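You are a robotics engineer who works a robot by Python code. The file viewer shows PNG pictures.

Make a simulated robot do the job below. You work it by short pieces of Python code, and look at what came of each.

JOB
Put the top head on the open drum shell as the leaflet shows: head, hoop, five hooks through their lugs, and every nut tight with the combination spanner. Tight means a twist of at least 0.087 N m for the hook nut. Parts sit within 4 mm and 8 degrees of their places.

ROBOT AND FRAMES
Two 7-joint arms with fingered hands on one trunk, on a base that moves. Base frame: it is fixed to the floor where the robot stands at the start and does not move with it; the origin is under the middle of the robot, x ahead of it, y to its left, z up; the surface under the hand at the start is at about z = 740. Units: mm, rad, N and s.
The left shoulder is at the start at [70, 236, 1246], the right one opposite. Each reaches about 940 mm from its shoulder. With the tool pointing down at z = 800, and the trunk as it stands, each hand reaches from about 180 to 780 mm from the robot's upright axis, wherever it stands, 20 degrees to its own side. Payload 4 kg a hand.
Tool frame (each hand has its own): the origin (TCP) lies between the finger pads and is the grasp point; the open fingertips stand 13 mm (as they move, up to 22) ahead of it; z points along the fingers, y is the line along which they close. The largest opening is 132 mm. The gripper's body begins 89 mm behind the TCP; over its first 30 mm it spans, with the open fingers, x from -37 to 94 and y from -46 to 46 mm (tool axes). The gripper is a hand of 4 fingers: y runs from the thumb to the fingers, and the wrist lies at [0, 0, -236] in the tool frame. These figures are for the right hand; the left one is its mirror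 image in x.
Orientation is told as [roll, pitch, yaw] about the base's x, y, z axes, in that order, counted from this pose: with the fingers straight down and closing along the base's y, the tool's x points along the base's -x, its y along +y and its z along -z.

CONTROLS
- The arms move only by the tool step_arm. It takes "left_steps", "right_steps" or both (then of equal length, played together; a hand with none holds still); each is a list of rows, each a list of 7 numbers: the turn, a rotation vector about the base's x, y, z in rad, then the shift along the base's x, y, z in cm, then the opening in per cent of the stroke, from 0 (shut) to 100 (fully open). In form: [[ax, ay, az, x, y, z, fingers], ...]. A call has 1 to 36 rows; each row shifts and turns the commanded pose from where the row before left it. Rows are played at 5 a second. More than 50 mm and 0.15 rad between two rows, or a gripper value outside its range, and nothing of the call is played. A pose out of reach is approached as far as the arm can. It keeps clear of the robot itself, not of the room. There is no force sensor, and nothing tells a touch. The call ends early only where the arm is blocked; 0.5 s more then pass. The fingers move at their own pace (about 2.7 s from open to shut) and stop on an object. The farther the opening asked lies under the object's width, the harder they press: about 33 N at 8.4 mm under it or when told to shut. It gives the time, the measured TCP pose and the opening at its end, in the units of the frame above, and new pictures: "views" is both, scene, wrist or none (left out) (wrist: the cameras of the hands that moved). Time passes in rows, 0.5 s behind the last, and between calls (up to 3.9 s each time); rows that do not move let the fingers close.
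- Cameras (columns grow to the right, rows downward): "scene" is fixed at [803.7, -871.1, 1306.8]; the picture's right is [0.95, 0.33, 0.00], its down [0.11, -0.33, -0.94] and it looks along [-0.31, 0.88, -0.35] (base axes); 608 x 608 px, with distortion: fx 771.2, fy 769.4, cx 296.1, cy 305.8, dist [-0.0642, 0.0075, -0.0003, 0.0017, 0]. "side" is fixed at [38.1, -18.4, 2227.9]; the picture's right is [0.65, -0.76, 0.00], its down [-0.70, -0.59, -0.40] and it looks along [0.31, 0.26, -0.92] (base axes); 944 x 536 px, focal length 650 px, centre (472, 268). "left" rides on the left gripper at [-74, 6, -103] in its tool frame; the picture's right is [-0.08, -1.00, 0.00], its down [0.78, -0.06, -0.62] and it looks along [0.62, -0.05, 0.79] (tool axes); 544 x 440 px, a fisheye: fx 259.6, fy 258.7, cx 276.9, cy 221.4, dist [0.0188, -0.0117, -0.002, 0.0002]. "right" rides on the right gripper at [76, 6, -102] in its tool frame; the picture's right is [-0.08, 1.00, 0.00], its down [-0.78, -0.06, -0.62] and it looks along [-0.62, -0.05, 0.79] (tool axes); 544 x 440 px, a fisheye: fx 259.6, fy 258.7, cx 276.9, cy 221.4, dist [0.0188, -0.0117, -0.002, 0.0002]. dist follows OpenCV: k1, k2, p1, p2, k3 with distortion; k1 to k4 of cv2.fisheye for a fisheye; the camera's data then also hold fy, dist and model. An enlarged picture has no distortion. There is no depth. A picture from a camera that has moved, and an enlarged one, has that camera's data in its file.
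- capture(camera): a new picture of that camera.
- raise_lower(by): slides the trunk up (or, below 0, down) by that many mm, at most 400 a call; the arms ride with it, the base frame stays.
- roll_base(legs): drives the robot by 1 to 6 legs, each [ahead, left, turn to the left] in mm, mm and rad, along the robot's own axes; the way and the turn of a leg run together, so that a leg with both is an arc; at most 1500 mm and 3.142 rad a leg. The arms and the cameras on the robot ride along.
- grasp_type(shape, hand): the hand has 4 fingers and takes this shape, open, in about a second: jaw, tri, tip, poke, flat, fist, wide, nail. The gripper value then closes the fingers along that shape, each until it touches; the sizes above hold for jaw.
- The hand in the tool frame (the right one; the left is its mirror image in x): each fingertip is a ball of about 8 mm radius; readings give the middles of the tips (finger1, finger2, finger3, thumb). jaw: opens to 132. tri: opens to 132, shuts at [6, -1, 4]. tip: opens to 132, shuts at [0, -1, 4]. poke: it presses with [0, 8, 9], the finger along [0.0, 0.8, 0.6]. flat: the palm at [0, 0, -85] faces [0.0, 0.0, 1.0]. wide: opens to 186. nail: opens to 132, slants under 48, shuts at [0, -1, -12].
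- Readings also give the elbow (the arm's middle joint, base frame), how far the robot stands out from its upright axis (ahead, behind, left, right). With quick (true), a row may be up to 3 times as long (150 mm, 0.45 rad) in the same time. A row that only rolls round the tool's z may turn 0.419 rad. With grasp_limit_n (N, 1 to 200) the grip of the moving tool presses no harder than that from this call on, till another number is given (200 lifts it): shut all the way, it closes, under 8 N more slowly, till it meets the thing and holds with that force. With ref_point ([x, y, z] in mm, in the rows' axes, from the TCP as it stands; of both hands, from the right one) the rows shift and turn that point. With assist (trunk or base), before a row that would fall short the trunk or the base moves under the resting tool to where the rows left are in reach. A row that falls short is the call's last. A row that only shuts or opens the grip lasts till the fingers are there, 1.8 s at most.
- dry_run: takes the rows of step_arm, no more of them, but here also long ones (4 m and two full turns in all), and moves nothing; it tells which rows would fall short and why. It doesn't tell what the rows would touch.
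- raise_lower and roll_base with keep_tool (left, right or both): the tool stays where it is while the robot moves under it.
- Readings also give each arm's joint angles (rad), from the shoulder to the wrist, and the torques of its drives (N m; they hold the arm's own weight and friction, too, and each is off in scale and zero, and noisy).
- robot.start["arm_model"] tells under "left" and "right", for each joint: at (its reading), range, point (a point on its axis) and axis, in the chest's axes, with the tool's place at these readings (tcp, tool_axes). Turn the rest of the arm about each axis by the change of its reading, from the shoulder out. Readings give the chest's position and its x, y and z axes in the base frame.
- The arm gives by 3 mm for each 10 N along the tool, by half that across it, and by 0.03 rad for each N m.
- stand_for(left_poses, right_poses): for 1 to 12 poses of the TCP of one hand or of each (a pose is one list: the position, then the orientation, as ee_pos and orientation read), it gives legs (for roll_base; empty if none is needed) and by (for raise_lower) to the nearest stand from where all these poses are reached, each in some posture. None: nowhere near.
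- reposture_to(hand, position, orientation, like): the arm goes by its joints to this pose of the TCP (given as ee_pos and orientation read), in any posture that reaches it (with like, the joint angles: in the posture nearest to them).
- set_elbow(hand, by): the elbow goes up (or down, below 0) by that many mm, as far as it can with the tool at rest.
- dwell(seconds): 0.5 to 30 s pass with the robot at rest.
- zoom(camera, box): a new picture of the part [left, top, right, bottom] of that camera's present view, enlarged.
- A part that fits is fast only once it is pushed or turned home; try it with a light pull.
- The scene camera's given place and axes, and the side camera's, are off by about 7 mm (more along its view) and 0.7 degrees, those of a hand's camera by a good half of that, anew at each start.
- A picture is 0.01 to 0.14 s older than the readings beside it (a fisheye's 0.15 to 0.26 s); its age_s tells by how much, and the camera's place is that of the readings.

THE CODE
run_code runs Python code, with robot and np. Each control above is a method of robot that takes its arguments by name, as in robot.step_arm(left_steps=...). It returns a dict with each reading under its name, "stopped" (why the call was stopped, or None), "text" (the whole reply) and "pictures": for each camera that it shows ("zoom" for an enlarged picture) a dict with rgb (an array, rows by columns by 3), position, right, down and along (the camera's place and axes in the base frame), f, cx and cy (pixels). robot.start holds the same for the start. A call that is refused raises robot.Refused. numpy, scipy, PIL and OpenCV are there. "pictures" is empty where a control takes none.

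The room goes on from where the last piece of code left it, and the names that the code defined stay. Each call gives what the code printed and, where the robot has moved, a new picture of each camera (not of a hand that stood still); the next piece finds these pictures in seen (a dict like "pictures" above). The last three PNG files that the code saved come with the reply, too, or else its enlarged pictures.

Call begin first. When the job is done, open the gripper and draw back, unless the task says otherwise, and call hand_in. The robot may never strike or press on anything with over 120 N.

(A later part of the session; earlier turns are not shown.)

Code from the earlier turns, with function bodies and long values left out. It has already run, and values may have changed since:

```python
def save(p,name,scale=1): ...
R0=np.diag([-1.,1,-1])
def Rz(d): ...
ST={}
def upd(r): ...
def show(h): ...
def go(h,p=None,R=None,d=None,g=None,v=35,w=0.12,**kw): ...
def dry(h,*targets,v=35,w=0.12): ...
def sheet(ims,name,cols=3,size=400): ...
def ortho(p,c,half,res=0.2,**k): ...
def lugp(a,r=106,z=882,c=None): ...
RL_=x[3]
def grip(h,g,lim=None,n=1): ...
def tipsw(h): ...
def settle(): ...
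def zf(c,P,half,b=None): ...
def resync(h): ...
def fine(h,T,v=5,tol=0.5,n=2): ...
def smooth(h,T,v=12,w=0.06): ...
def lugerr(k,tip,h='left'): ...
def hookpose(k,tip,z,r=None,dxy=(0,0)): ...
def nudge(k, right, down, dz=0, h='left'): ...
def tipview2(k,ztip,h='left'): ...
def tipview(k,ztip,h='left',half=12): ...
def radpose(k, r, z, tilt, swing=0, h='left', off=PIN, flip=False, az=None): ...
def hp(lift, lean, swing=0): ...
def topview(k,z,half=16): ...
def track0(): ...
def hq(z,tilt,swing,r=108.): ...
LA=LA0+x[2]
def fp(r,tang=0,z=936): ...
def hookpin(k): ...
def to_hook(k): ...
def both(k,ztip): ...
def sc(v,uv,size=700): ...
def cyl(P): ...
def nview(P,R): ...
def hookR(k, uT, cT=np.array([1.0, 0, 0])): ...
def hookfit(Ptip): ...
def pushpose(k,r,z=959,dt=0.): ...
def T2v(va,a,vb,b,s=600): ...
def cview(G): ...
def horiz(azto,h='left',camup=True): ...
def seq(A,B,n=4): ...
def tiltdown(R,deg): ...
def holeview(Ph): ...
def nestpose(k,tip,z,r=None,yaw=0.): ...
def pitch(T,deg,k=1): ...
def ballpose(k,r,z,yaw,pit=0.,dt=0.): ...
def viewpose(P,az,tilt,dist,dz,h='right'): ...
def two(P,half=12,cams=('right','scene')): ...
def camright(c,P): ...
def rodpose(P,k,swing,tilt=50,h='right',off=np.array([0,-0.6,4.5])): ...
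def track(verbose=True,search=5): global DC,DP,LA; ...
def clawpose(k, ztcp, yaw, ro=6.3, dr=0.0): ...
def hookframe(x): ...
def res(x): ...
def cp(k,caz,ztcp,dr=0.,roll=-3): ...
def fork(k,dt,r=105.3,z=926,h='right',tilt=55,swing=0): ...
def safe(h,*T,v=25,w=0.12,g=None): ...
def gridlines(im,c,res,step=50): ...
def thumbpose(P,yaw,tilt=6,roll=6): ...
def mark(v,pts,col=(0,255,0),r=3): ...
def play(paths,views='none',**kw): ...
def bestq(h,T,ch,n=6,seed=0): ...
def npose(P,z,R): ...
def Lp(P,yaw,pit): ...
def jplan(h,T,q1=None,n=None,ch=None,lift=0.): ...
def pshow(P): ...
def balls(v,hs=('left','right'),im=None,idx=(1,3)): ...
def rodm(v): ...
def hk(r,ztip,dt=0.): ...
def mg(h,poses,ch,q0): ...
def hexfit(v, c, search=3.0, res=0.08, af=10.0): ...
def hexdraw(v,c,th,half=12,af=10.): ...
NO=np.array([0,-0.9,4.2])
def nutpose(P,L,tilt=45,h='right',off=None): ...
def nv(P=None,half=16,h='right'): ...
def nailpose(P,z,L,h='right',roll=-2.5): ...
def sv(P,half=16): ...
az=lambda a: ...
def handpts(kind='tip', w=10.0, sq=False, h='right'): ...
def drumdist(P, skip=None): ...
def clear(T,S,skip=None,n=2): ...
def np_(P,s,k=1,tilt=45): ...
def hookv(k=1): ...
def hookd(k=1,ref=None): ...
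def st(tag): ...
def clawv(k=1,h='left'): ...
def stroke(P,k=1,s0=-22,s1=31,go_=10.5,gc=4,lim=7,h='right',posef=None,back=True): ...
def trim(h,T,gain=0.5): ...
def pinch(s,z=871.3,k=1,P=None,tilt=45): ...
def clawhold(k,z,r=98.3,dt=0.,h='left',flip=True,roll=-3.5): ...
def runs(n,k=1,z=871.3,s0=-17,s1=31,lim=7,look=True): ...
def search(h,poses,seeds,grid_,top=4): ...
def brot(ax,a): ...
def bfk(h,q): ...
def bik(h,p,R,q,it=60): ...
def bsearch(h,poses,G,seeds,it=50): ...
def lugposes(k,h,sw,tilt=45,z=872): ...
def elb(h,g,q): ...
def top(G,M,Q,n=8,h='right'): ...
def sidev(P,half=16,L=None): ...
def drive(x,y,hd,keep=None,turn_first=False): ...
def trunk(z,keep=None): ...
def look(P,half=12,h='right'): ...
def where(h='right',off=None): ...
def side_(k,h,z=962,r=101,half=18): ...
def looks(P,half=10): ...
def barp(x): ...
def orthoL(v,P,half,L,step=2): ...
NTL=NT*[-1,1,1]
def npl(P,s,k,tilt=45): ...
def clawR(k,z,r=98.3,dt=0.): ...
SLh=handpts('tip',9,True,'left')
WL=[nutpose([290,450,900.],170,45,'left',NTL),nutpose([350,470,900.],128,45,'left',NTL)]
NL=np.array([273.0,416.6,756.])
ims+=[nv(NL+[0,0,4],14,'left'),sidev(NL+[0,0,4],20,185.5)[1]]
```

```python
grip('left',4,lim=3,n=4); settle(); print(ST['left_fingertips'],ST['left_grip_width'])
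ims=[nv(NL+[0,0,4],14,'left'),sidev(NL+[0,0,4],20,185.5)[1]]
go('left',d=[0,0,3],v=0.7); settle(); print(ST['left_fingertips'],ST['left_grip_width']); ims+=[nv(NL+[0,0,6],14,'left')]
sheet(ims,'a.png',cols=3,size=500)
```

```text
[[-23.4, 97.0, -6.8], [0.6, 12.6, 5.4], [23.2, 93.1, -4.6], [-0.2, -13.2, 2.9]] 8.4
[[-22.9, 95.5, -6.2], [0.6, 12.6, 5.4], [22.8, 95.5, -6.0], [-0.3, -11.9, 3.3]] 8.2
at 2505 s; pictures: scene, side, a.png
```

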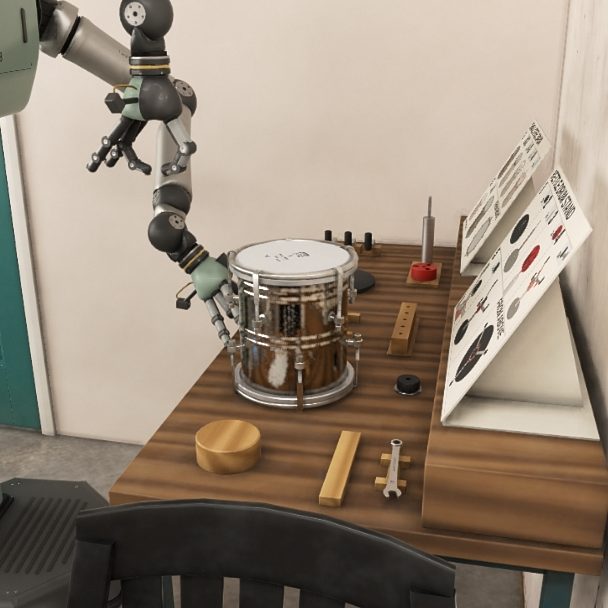

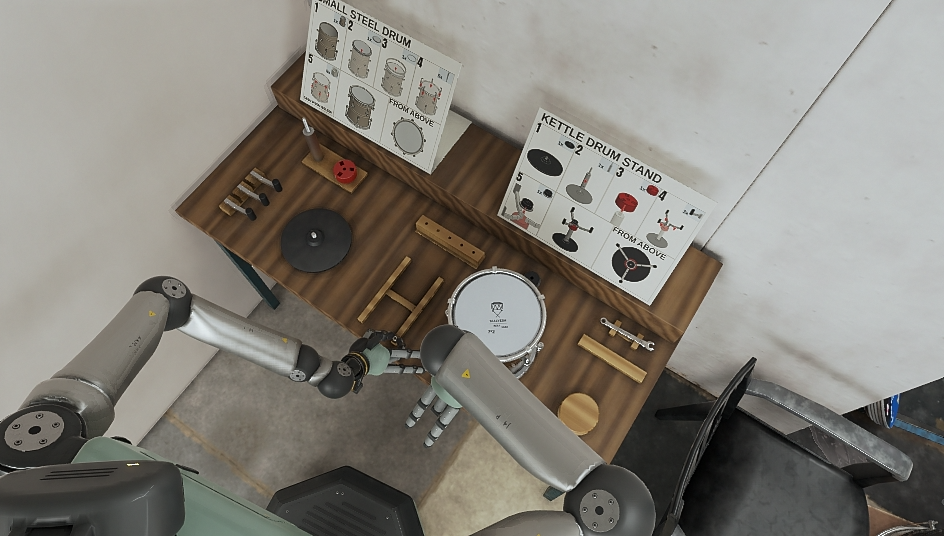

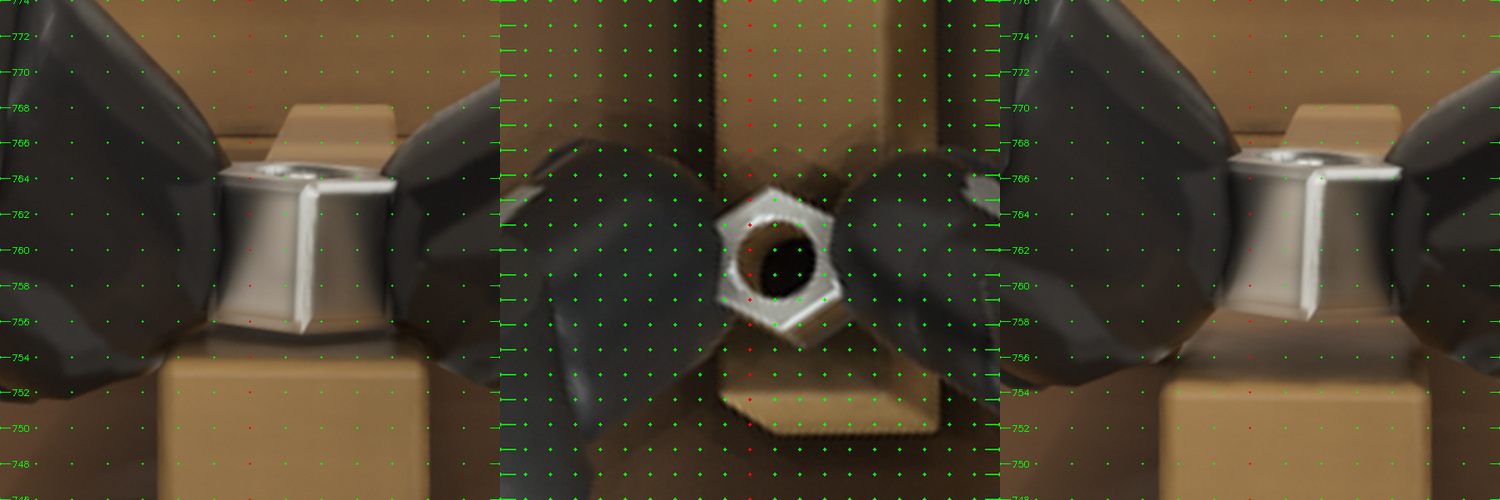

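```python
go('left',d=[0,0,20],v=5); P=where('left',NTL); ims=[nv(P,14,'left'),sidev(P,20,185.5)[1]]
go('left',d=[0,0,50],v=10); safe('left',*WL,v=15,w=0.07)
drive(-130,360,0,'left',turn_first=True); show('left'); show('right')
R4=lugp(LA[4],RL_,872.5)
W=[npl(R4+55*az(120)+[0,0,-8],6,4),npl(R4+20*az(114)+[0,0,-8],0,4),npl(R4+[0,0,-4],-22,4),npl(R4,16,4)]
safe('left',*W[:2],v=10,w=0.06); print(dry('left',*W[2:]))
safe('right',(np.array([380,200,1070.]),Rz(95)@R0),clawR(4,1030),v=25); safe('right',clawR(4,975),v=12); show('right')
ims+=[clawv(4,'right'),look(R4+[0,0,3],16,'left')]
sheet(ims,'a.png',cols=2,size=500)
```

```text
base None [-128.4, 355.9, 0.011] [-122.9, 360.7, 1342.3] {}
left pos [347.1 470.8 896.9] ori [  0.344  45.034 128.343] w 8.2 err [-0.219 -0.244 -0.01 ] [0. 0. 0.] q [ 1.257  1.019 -2.049  2.084 -0.101 -0.363 -0.337]
right pos [ 310.7  151.2 1090.6] ori [ 0.057  0.115 70.531] w 19.9 err [-0.794  0.466 -0.115] [0. 0. 0.] q [ 2.138  0.766 -2.07   2.185 -1.269  0.272  0.133]
every row is in reach
left fingertips at the last pose, as now bent (base frame): [[284.0, 281.0, 857.0], [365.0, 318.0, 866.0], [306.0, 257.0, 890.0], [381.0, 334.0, 868.0]]
right pos [374.2 318.8 974.2] ori [  3.151  -0.057 114.477] w 19.9 err [-0.051  0.99  -0.8  ] [-0.011  0.161 -0.008] q [ 1.84   0.178 -2.124  1.67  -1.072  0.258 -0.522]
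at 2529 s; pictures: scene, right, left, side, a.png
```

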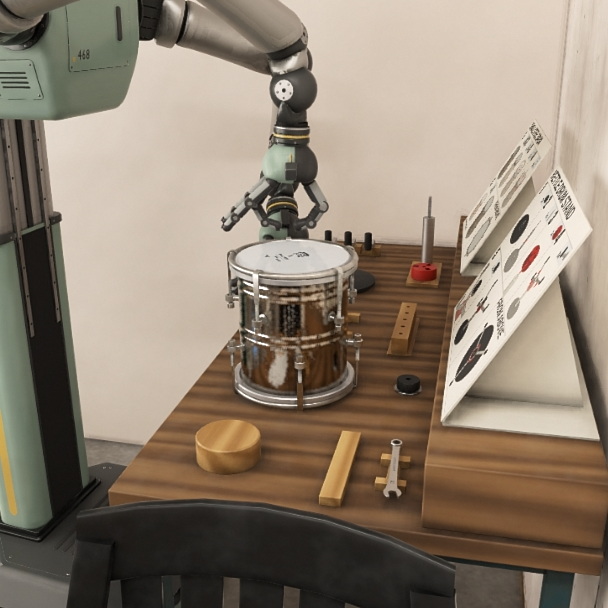

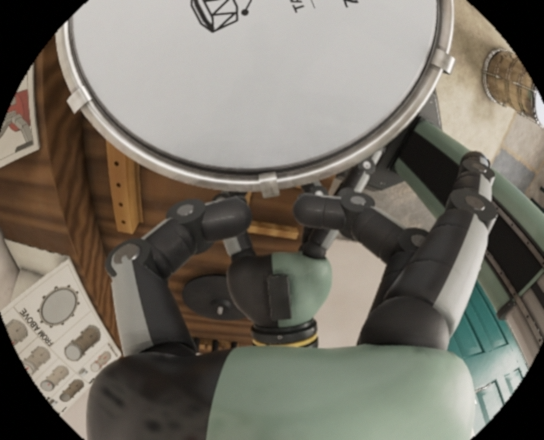

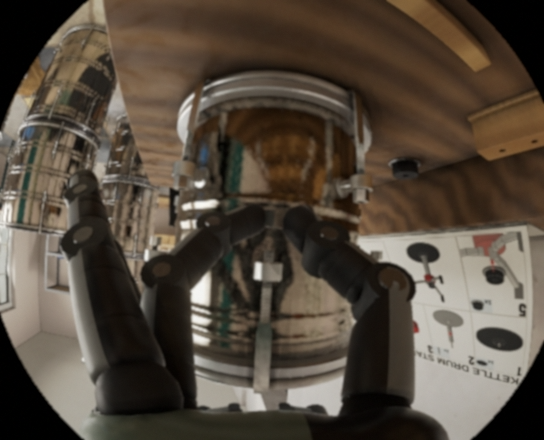

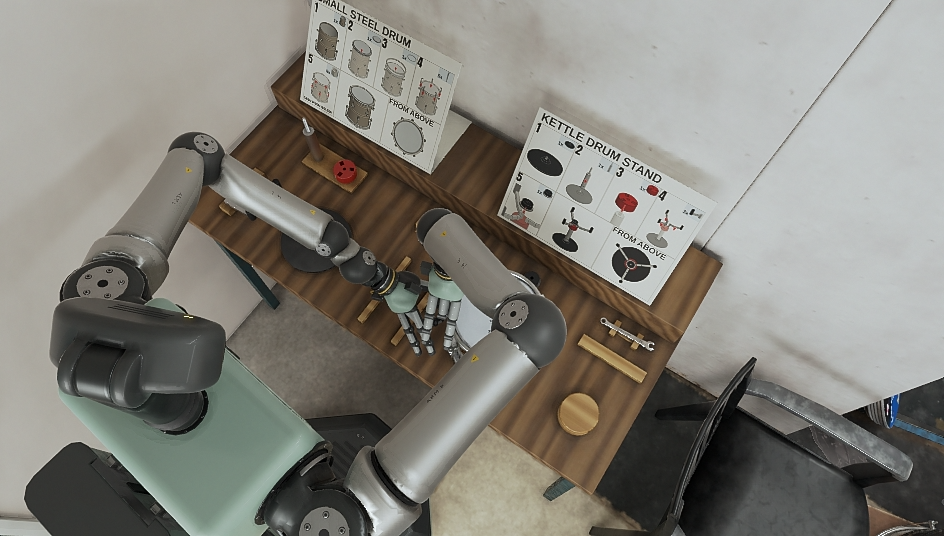

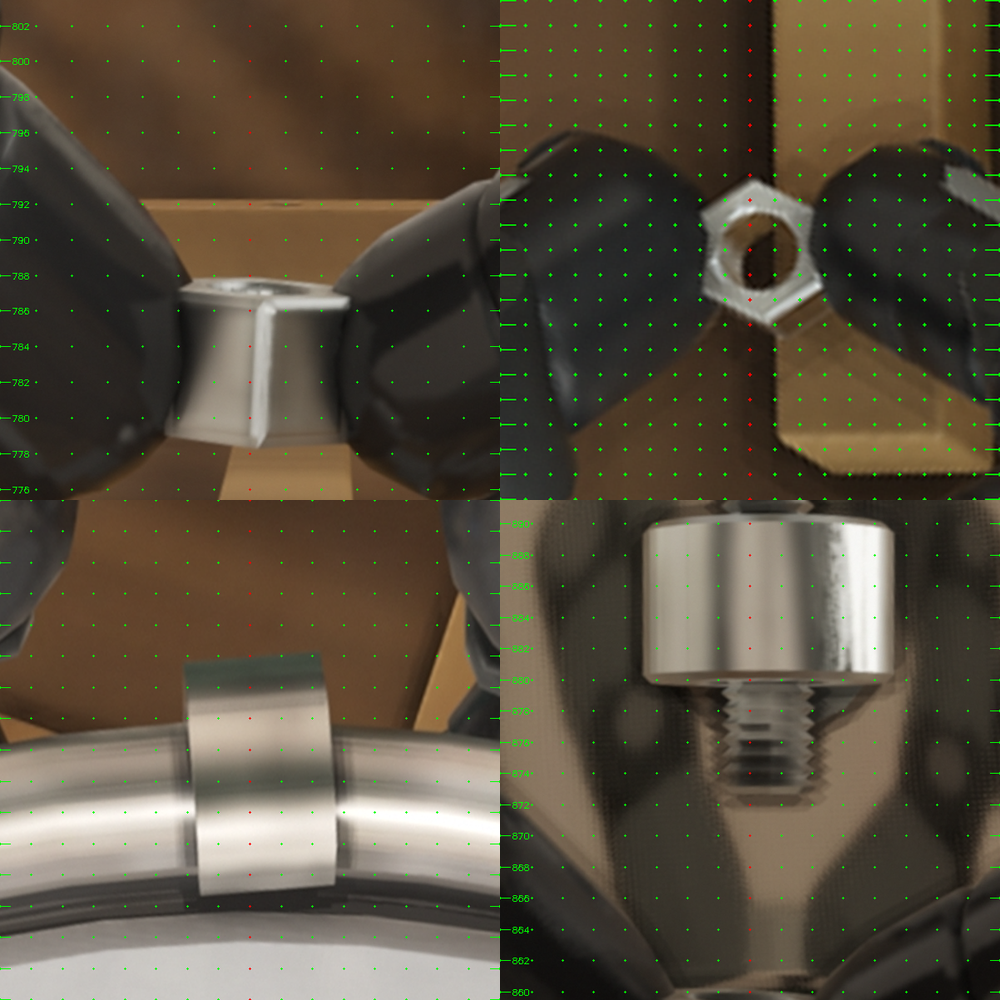

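```python
print(fine('right',clawR(4,962,dt=0.0,r=98.0),v=2))
grip('right',0,lim=7,n=3); print(ST['right_fingertips'][1],ST['right_fingertips'][3])
Pc=R4+np.array([0,0,-1.5])-1.0*az(114.5)+1.3*az(204.5)
ims=[clawv(4,'right')]
go('left',*npl(Pc,0,4),v=3)
go('left',*npl(Pc,16,4),v=3,w=0.06); print(where('left',NTL).round(1),Pc); ims.append(look(R4,10,'left'))
for s in (4,-8,-20): go('left',*npl(Pc,s,4),v=3,w=0.06)
print(where('left',NTL).round(1)); ims.append(look(R4,10,'left'))
sheet(ims,'a.png',cols=3,size=500)
```

```text
[ 0.703 -0.328 -0.592]
[0.2, 8.3, -9.9] [-0.5, -13.1, -13.6]
[372.  323.7 869.2] [371.234 324.569 871.   ]
[371.5 323.8 871.4]
at 2545 s; pictures: scene, right, left, side, a.png
```

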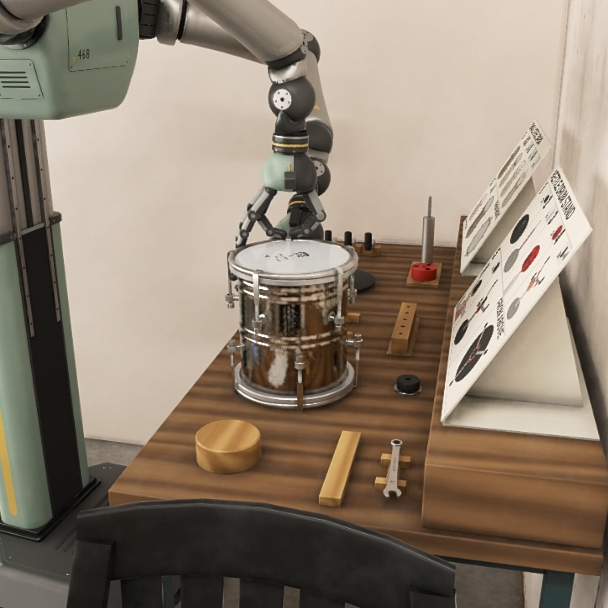

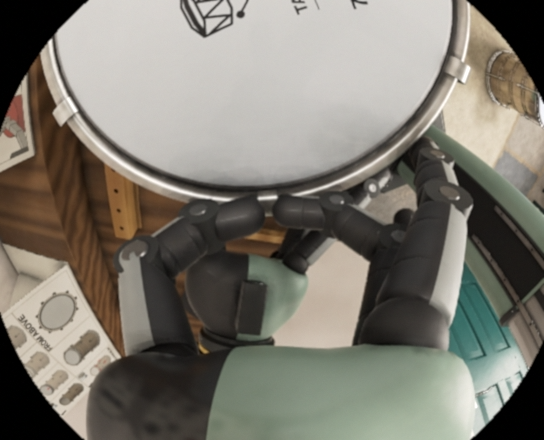

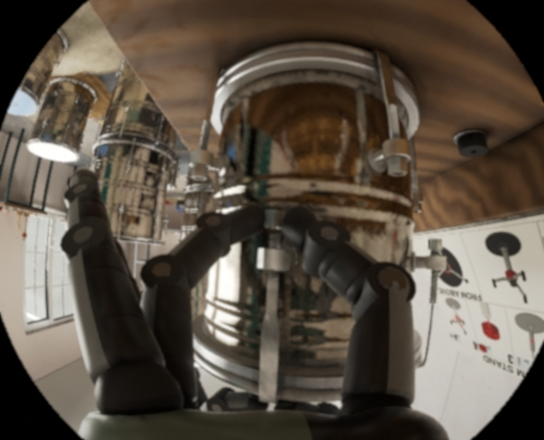

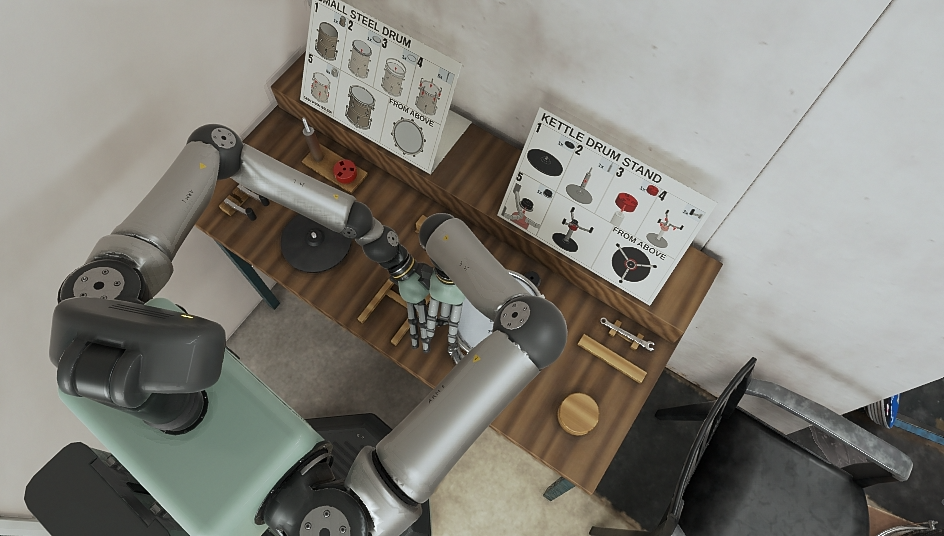

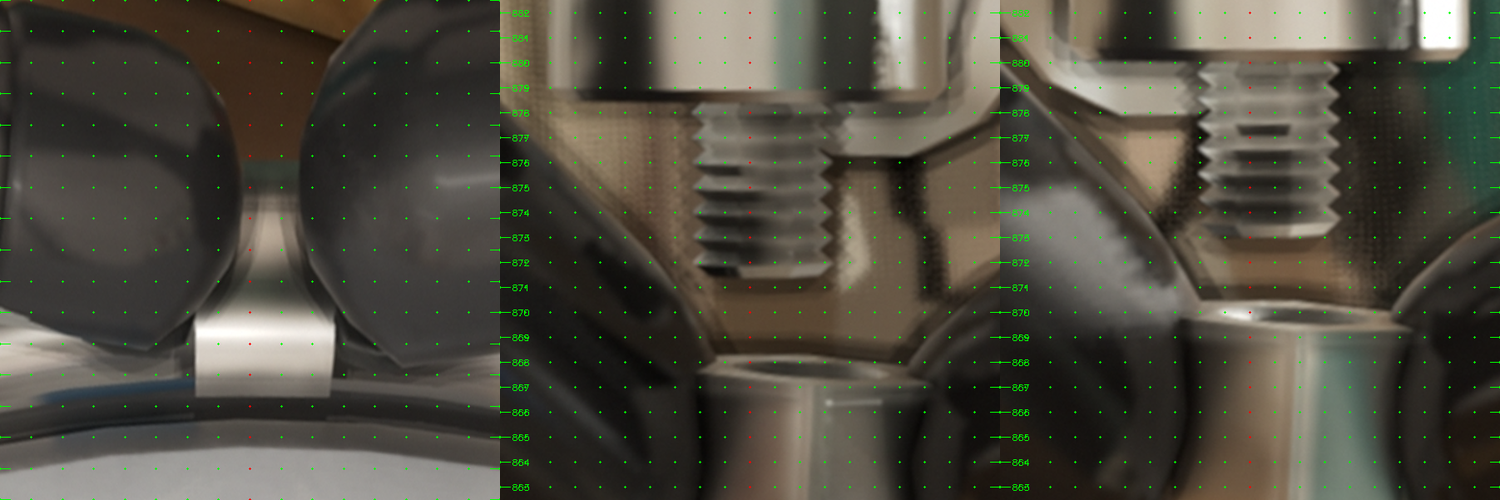

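```python
Pc=Pc+[0.7,1.7,0]; ims=[]
for s in (-8,4,16): go('left',*npl(Pc,s,4),v=3,w=0.06)
print(where('left',NTL).round(1),Pc); ims.append(look(R4,10,'left'))
for s in (4,-8,-20): go('left',*npl(Pc,s,4),v=3,w=0.06)
print(where('left',NTL).round(1)); ims.append(look(R4,10,'left'))
sheet(ims,'a.png',cols=2,size=500)
```

```text
[371.9 325.  870.3] [371.934 326.269 871.   ]
[373.9 325.2 872.2]
at 2553 s; pictures: scene, side, a.png
```

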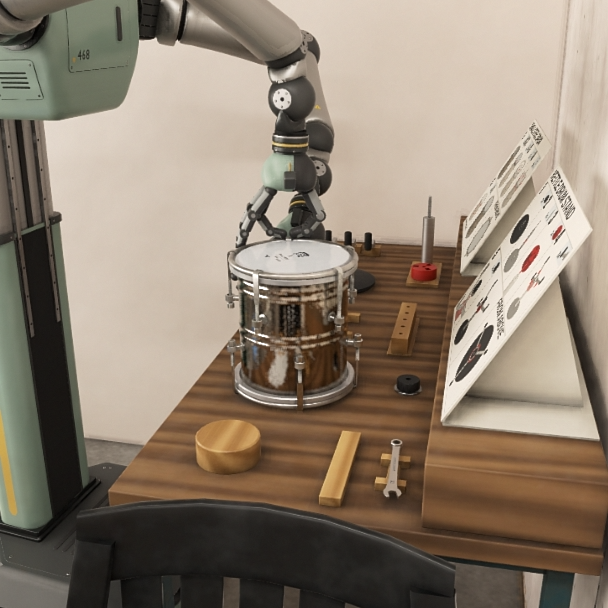

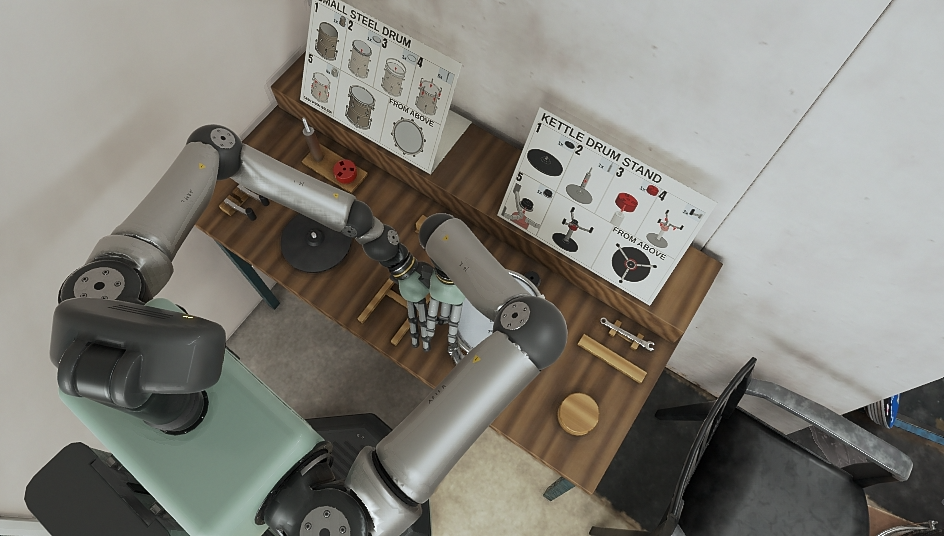

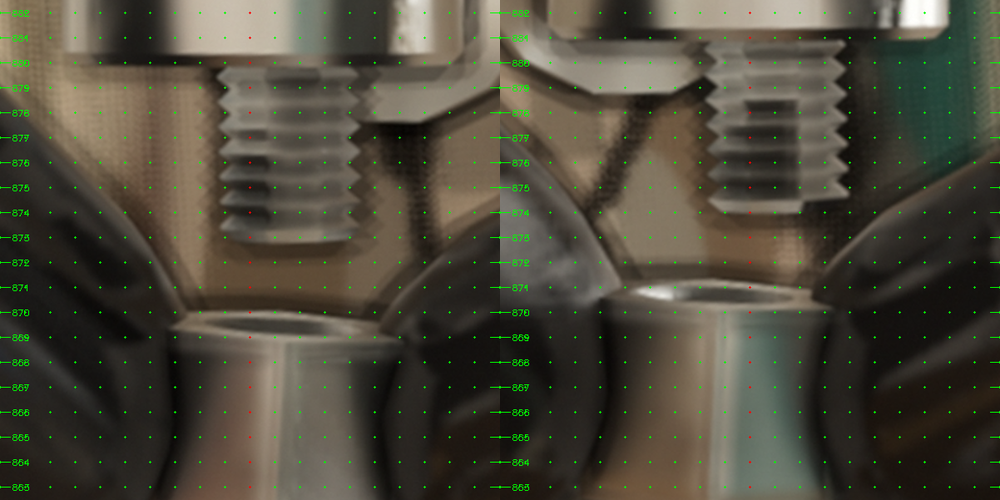

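```python
Pc=Pc+[-2.3,0.0,1.0]; go('left',*npl(Pc,-20,4),v=0.7); upd(robot.dwell(seconds=1))
print(where('left',NTL).round(1),Pc); ims=[look(R4,10,'left')]
sheet(ims,'a.png',cols=1,size=500); show('left')
```

```text
[371.3 324.5 870.6] [369.634 326.269 872.   ]
left pos [370.4 327.5 868.8] ori [ 0.115 45.034 94.538] w 8.2 err [ 1.098 -1.716 -0.919] [-0.041  0.078 -0.028] q [ 1.312  0.555 -2.023  1.651 -0.29   0.098 -0.49 ]
at 2555 s; pictures: scene, left, side, a.png
```

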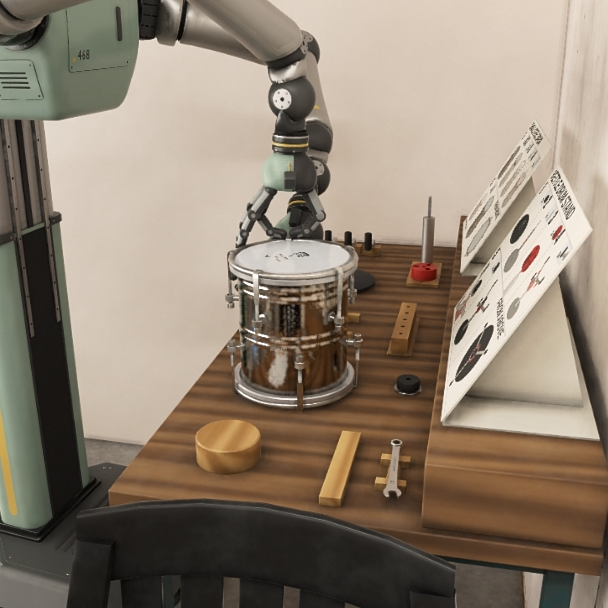

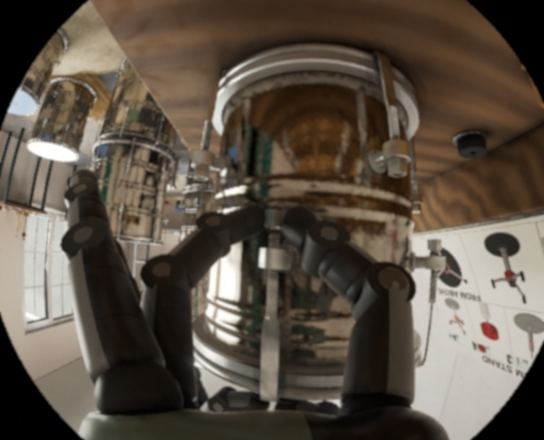

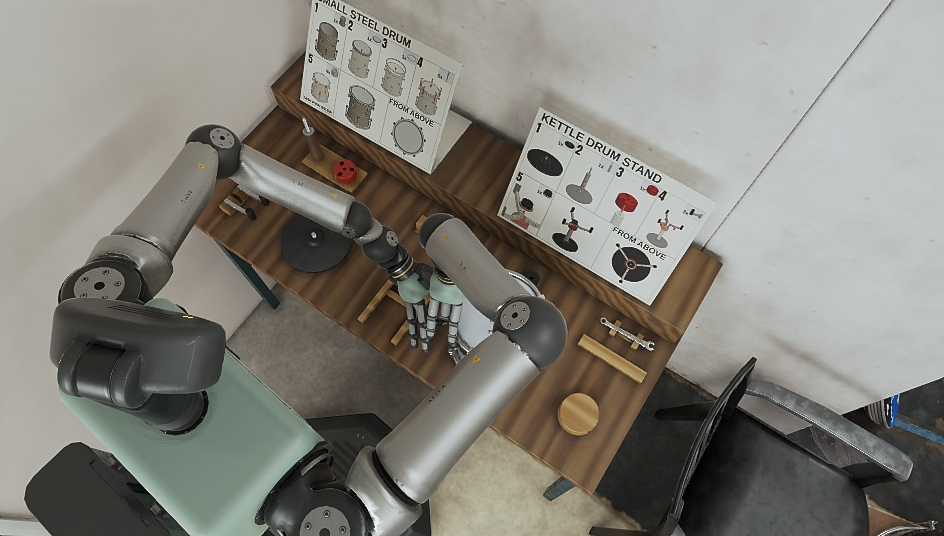

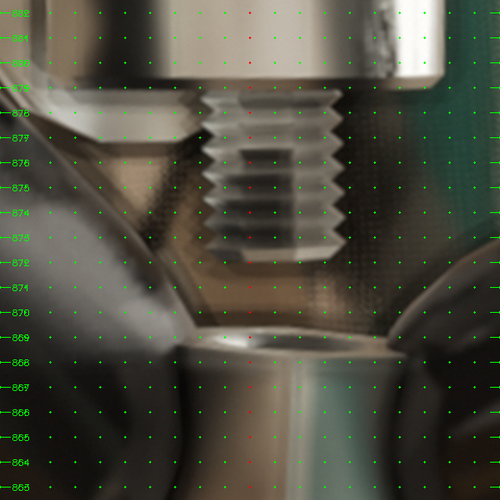

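```python
Pc=Pc+[0.4,0.7,0]; ims=[]
for dz in (2.0,1.6):
    Pc=Pc+[0,0,dz]; go('left',*npl(Pc,-20,4),v=0.6); print(where('left',NTL).round(1),ST['left_fingertips'][1],ST['left_fingertips'][3]); ims+=[look(R4+[0,0,2],10,'left')]
sheet(ims,'a.png',cols=2,size=500); print(Pc)
```

```text
[370.2 325.6 873.5] [0.2, 11.4, 5.1] [-0.3, -11.9, 3.3]
[370.6 326.1 875. ] [0.2, 11.4, 5.1] [-0.3, -11.9, 3.3]
[370.034 326.969 875.6  ]
at 2558 s; pictures: scene, left, side, a.png
```

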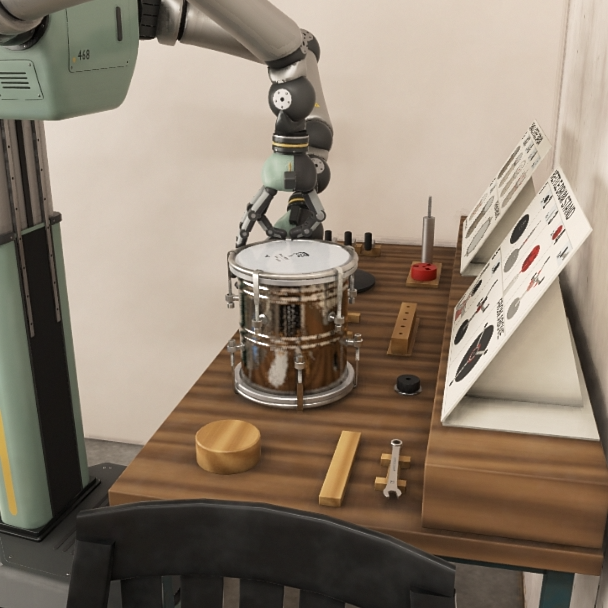

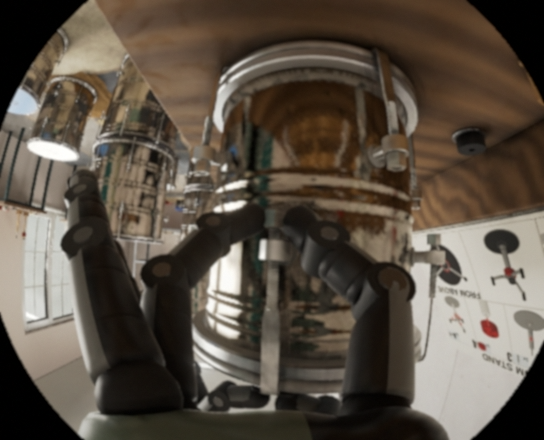

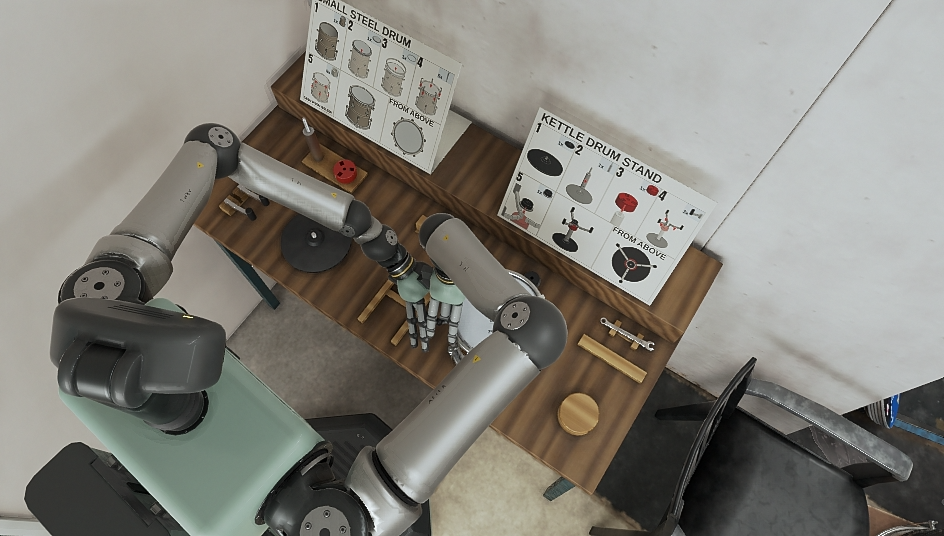

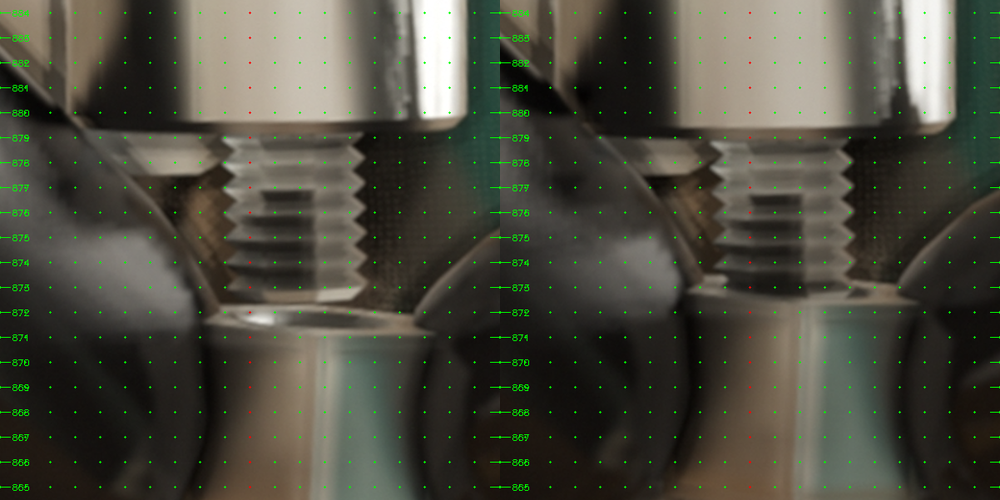

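```python
Pc=Pc+[0.5,0,0]; ims=[]
for dz in (1.3,1.0,0.8):
    Pc=Pc+[0,0,dz]; go('left',*npl(Pc,-20,4),v=0.5); print(where('left',NTL).round(1),ST['left_fingertips'][1],ST['left_fingertips'][3]); ims+=[look(R4+[0,0,2],10,'left')]
sheet(ims,'a.png',cols=3,size=500); print(Pc)
```

```text
[371.8 327.1 877. ] [0.2, 11.4, 5.1] [-0.3, -11.9, 3.3]
[371.6 327.4 877.1] [0.2, 11.4, 5.1] [-0.4, -13.5, 3.0]
[370.7 326.3 876.9] [0.2, 11.4, 5.1] [-0.4, -13.5, 3.0]
[370.534 326.969 878.7  ]
at 2561 s; pictures: scene, side, a.png
```

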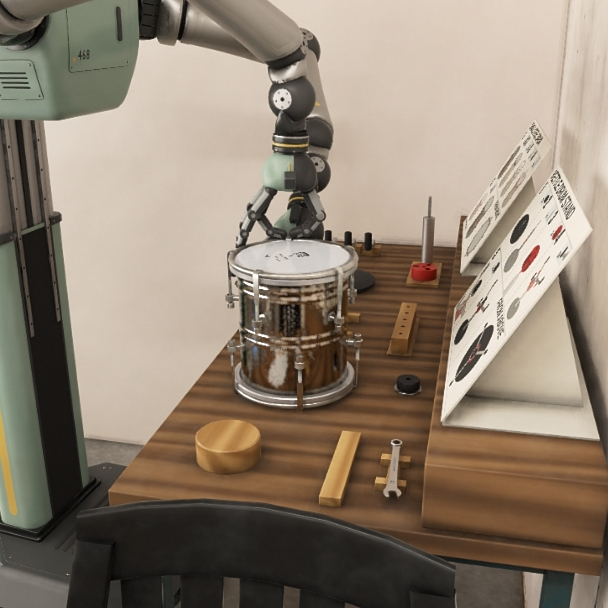

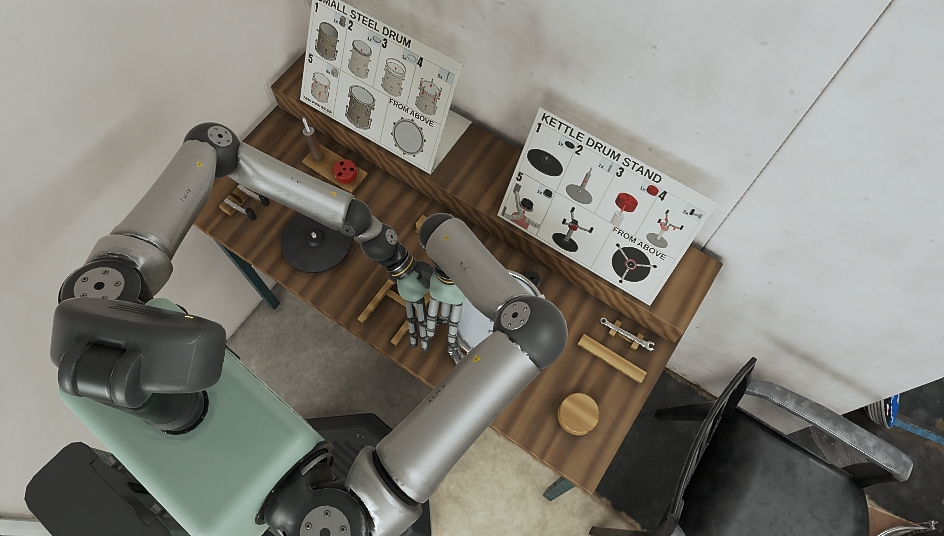

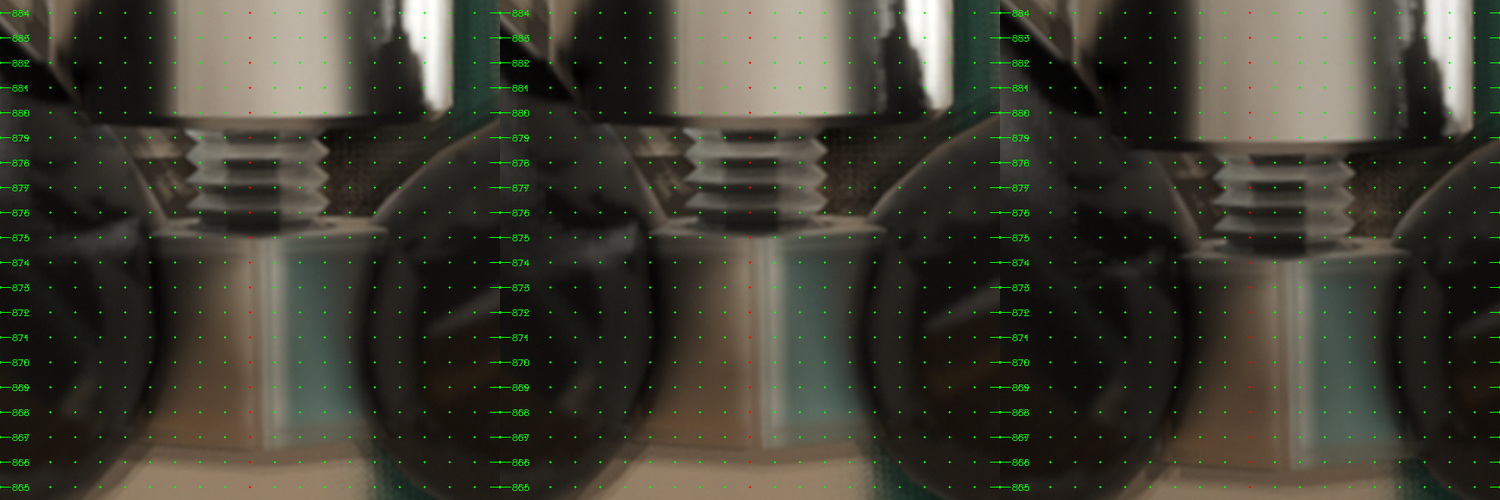

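```python
ims=[]; Pc=Pc+[0.6,-0.3,-1.3]
for s in (-2,16):
    go('left',*npl(Pc,s,4),v=3,w=0.05); print(where('left',NTL).round(1),ST['left_fingertips'][1],ST['left_fingertips'][3]); ims.append(look(R4+[0,0,2],10,'left'))
go('left',*npl(Pc+[0,0,-3.3],16,4),v=0.5); print(where('left',NTL).round(1),ST['left_fingertips'][1],ST['left_fingertips'][3]); ims.append(look(R4+[0,0,2],10,'left'))
ims.append(clawv(4,'right'))
sheet(ims,'a.png',cols=2,size=450)
```

```text
[372.7 325.5 876.5] [0.2, 11.4, 5.1] [-0.4, -13.5, 3.0]
[372.5 325.8 877. ] [0.2, 11.4, 5.1] [-0.4, -13.5, 3.0]
[373.1 326.2 872.9] [-0.9, 8.7, 3.5] [0.4, -11.0, 2.3]
at 2568 s; pictures: scene, left, side, a.png
```

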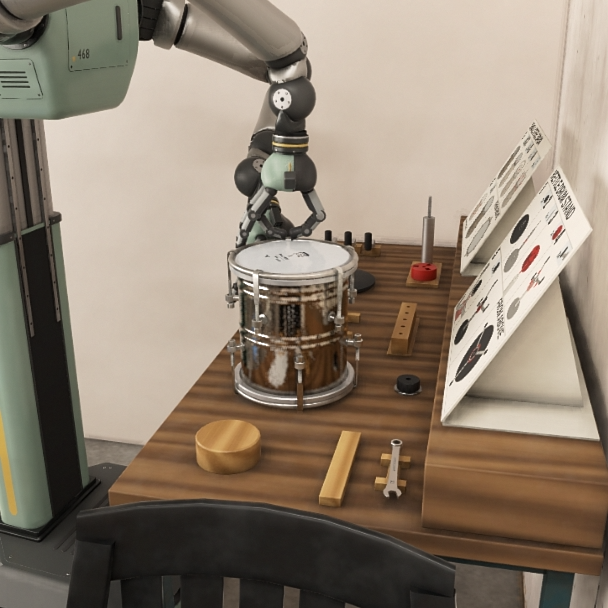

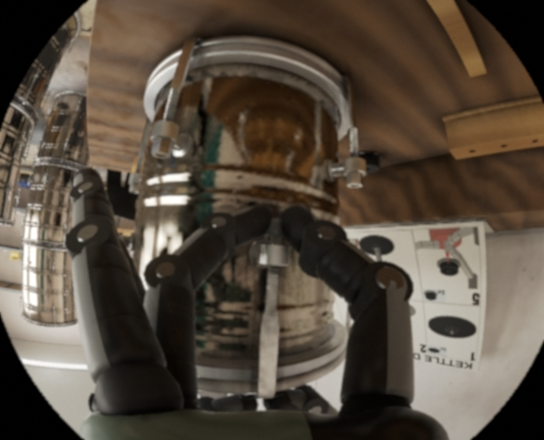

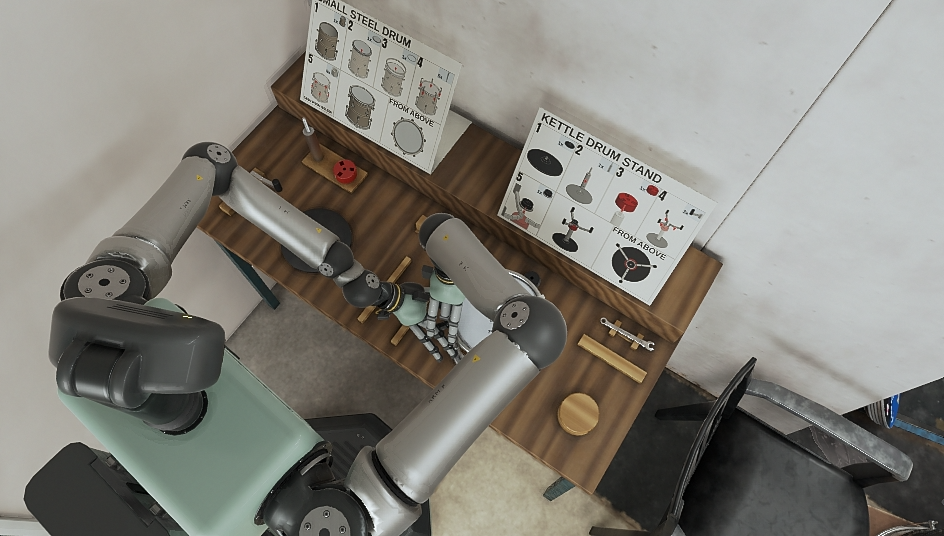

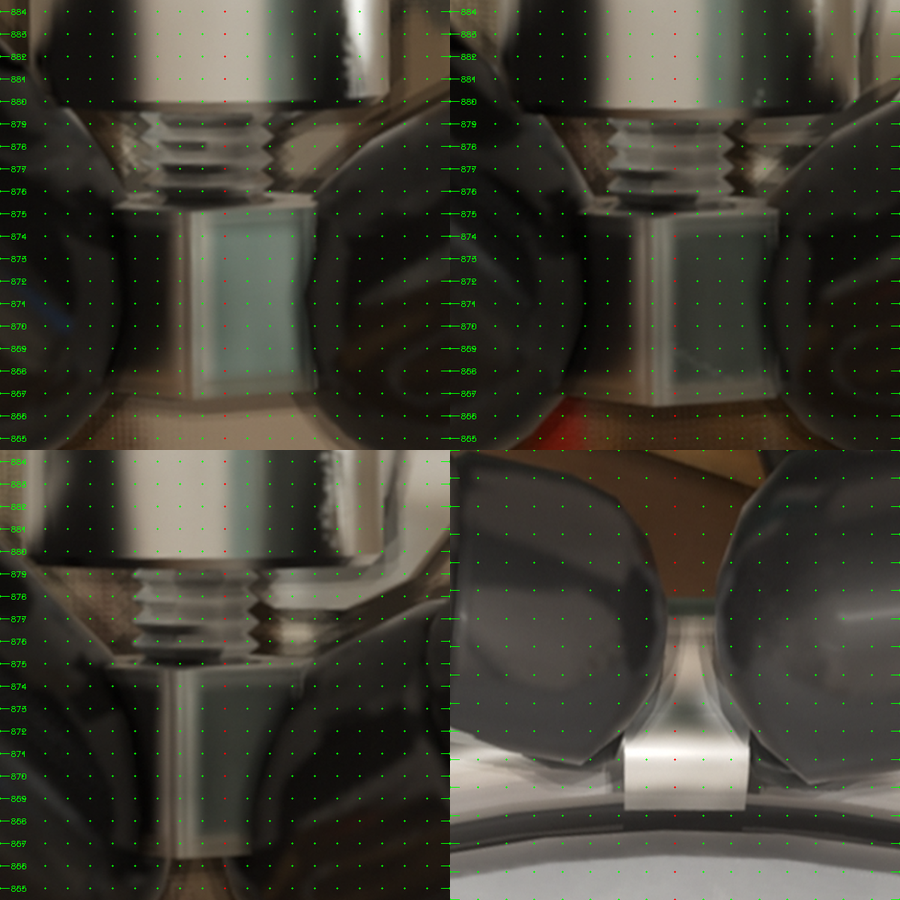

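```python
grip('left',12.5,n=3); settle()
go('left',*npl(Pc+[0,0,-6]+35*az(127),12,4),v=6)
grip('right',14,n=3); go('right',d=[0,0,18],v=5)
ims=[look(R4+[0,0,2],10,'left'),clawv(4,'right')]
go('right',d=[0,0,80],v=20)
c=np.array([632,0,757.]); v=zf('side',c,85); ims.append(gridlines(ortho(v,c,(85,60),0.2),c,0.2,10))
save(ims[-1],'b.png'); sheet(ims[:2],'a.png',cols=2,size=450); save(zf('scene',c,70),'c.png',1.4)
```

```text
at 2578 s; pictures: scene, right, left, side, b.png, a.png, c.png
```

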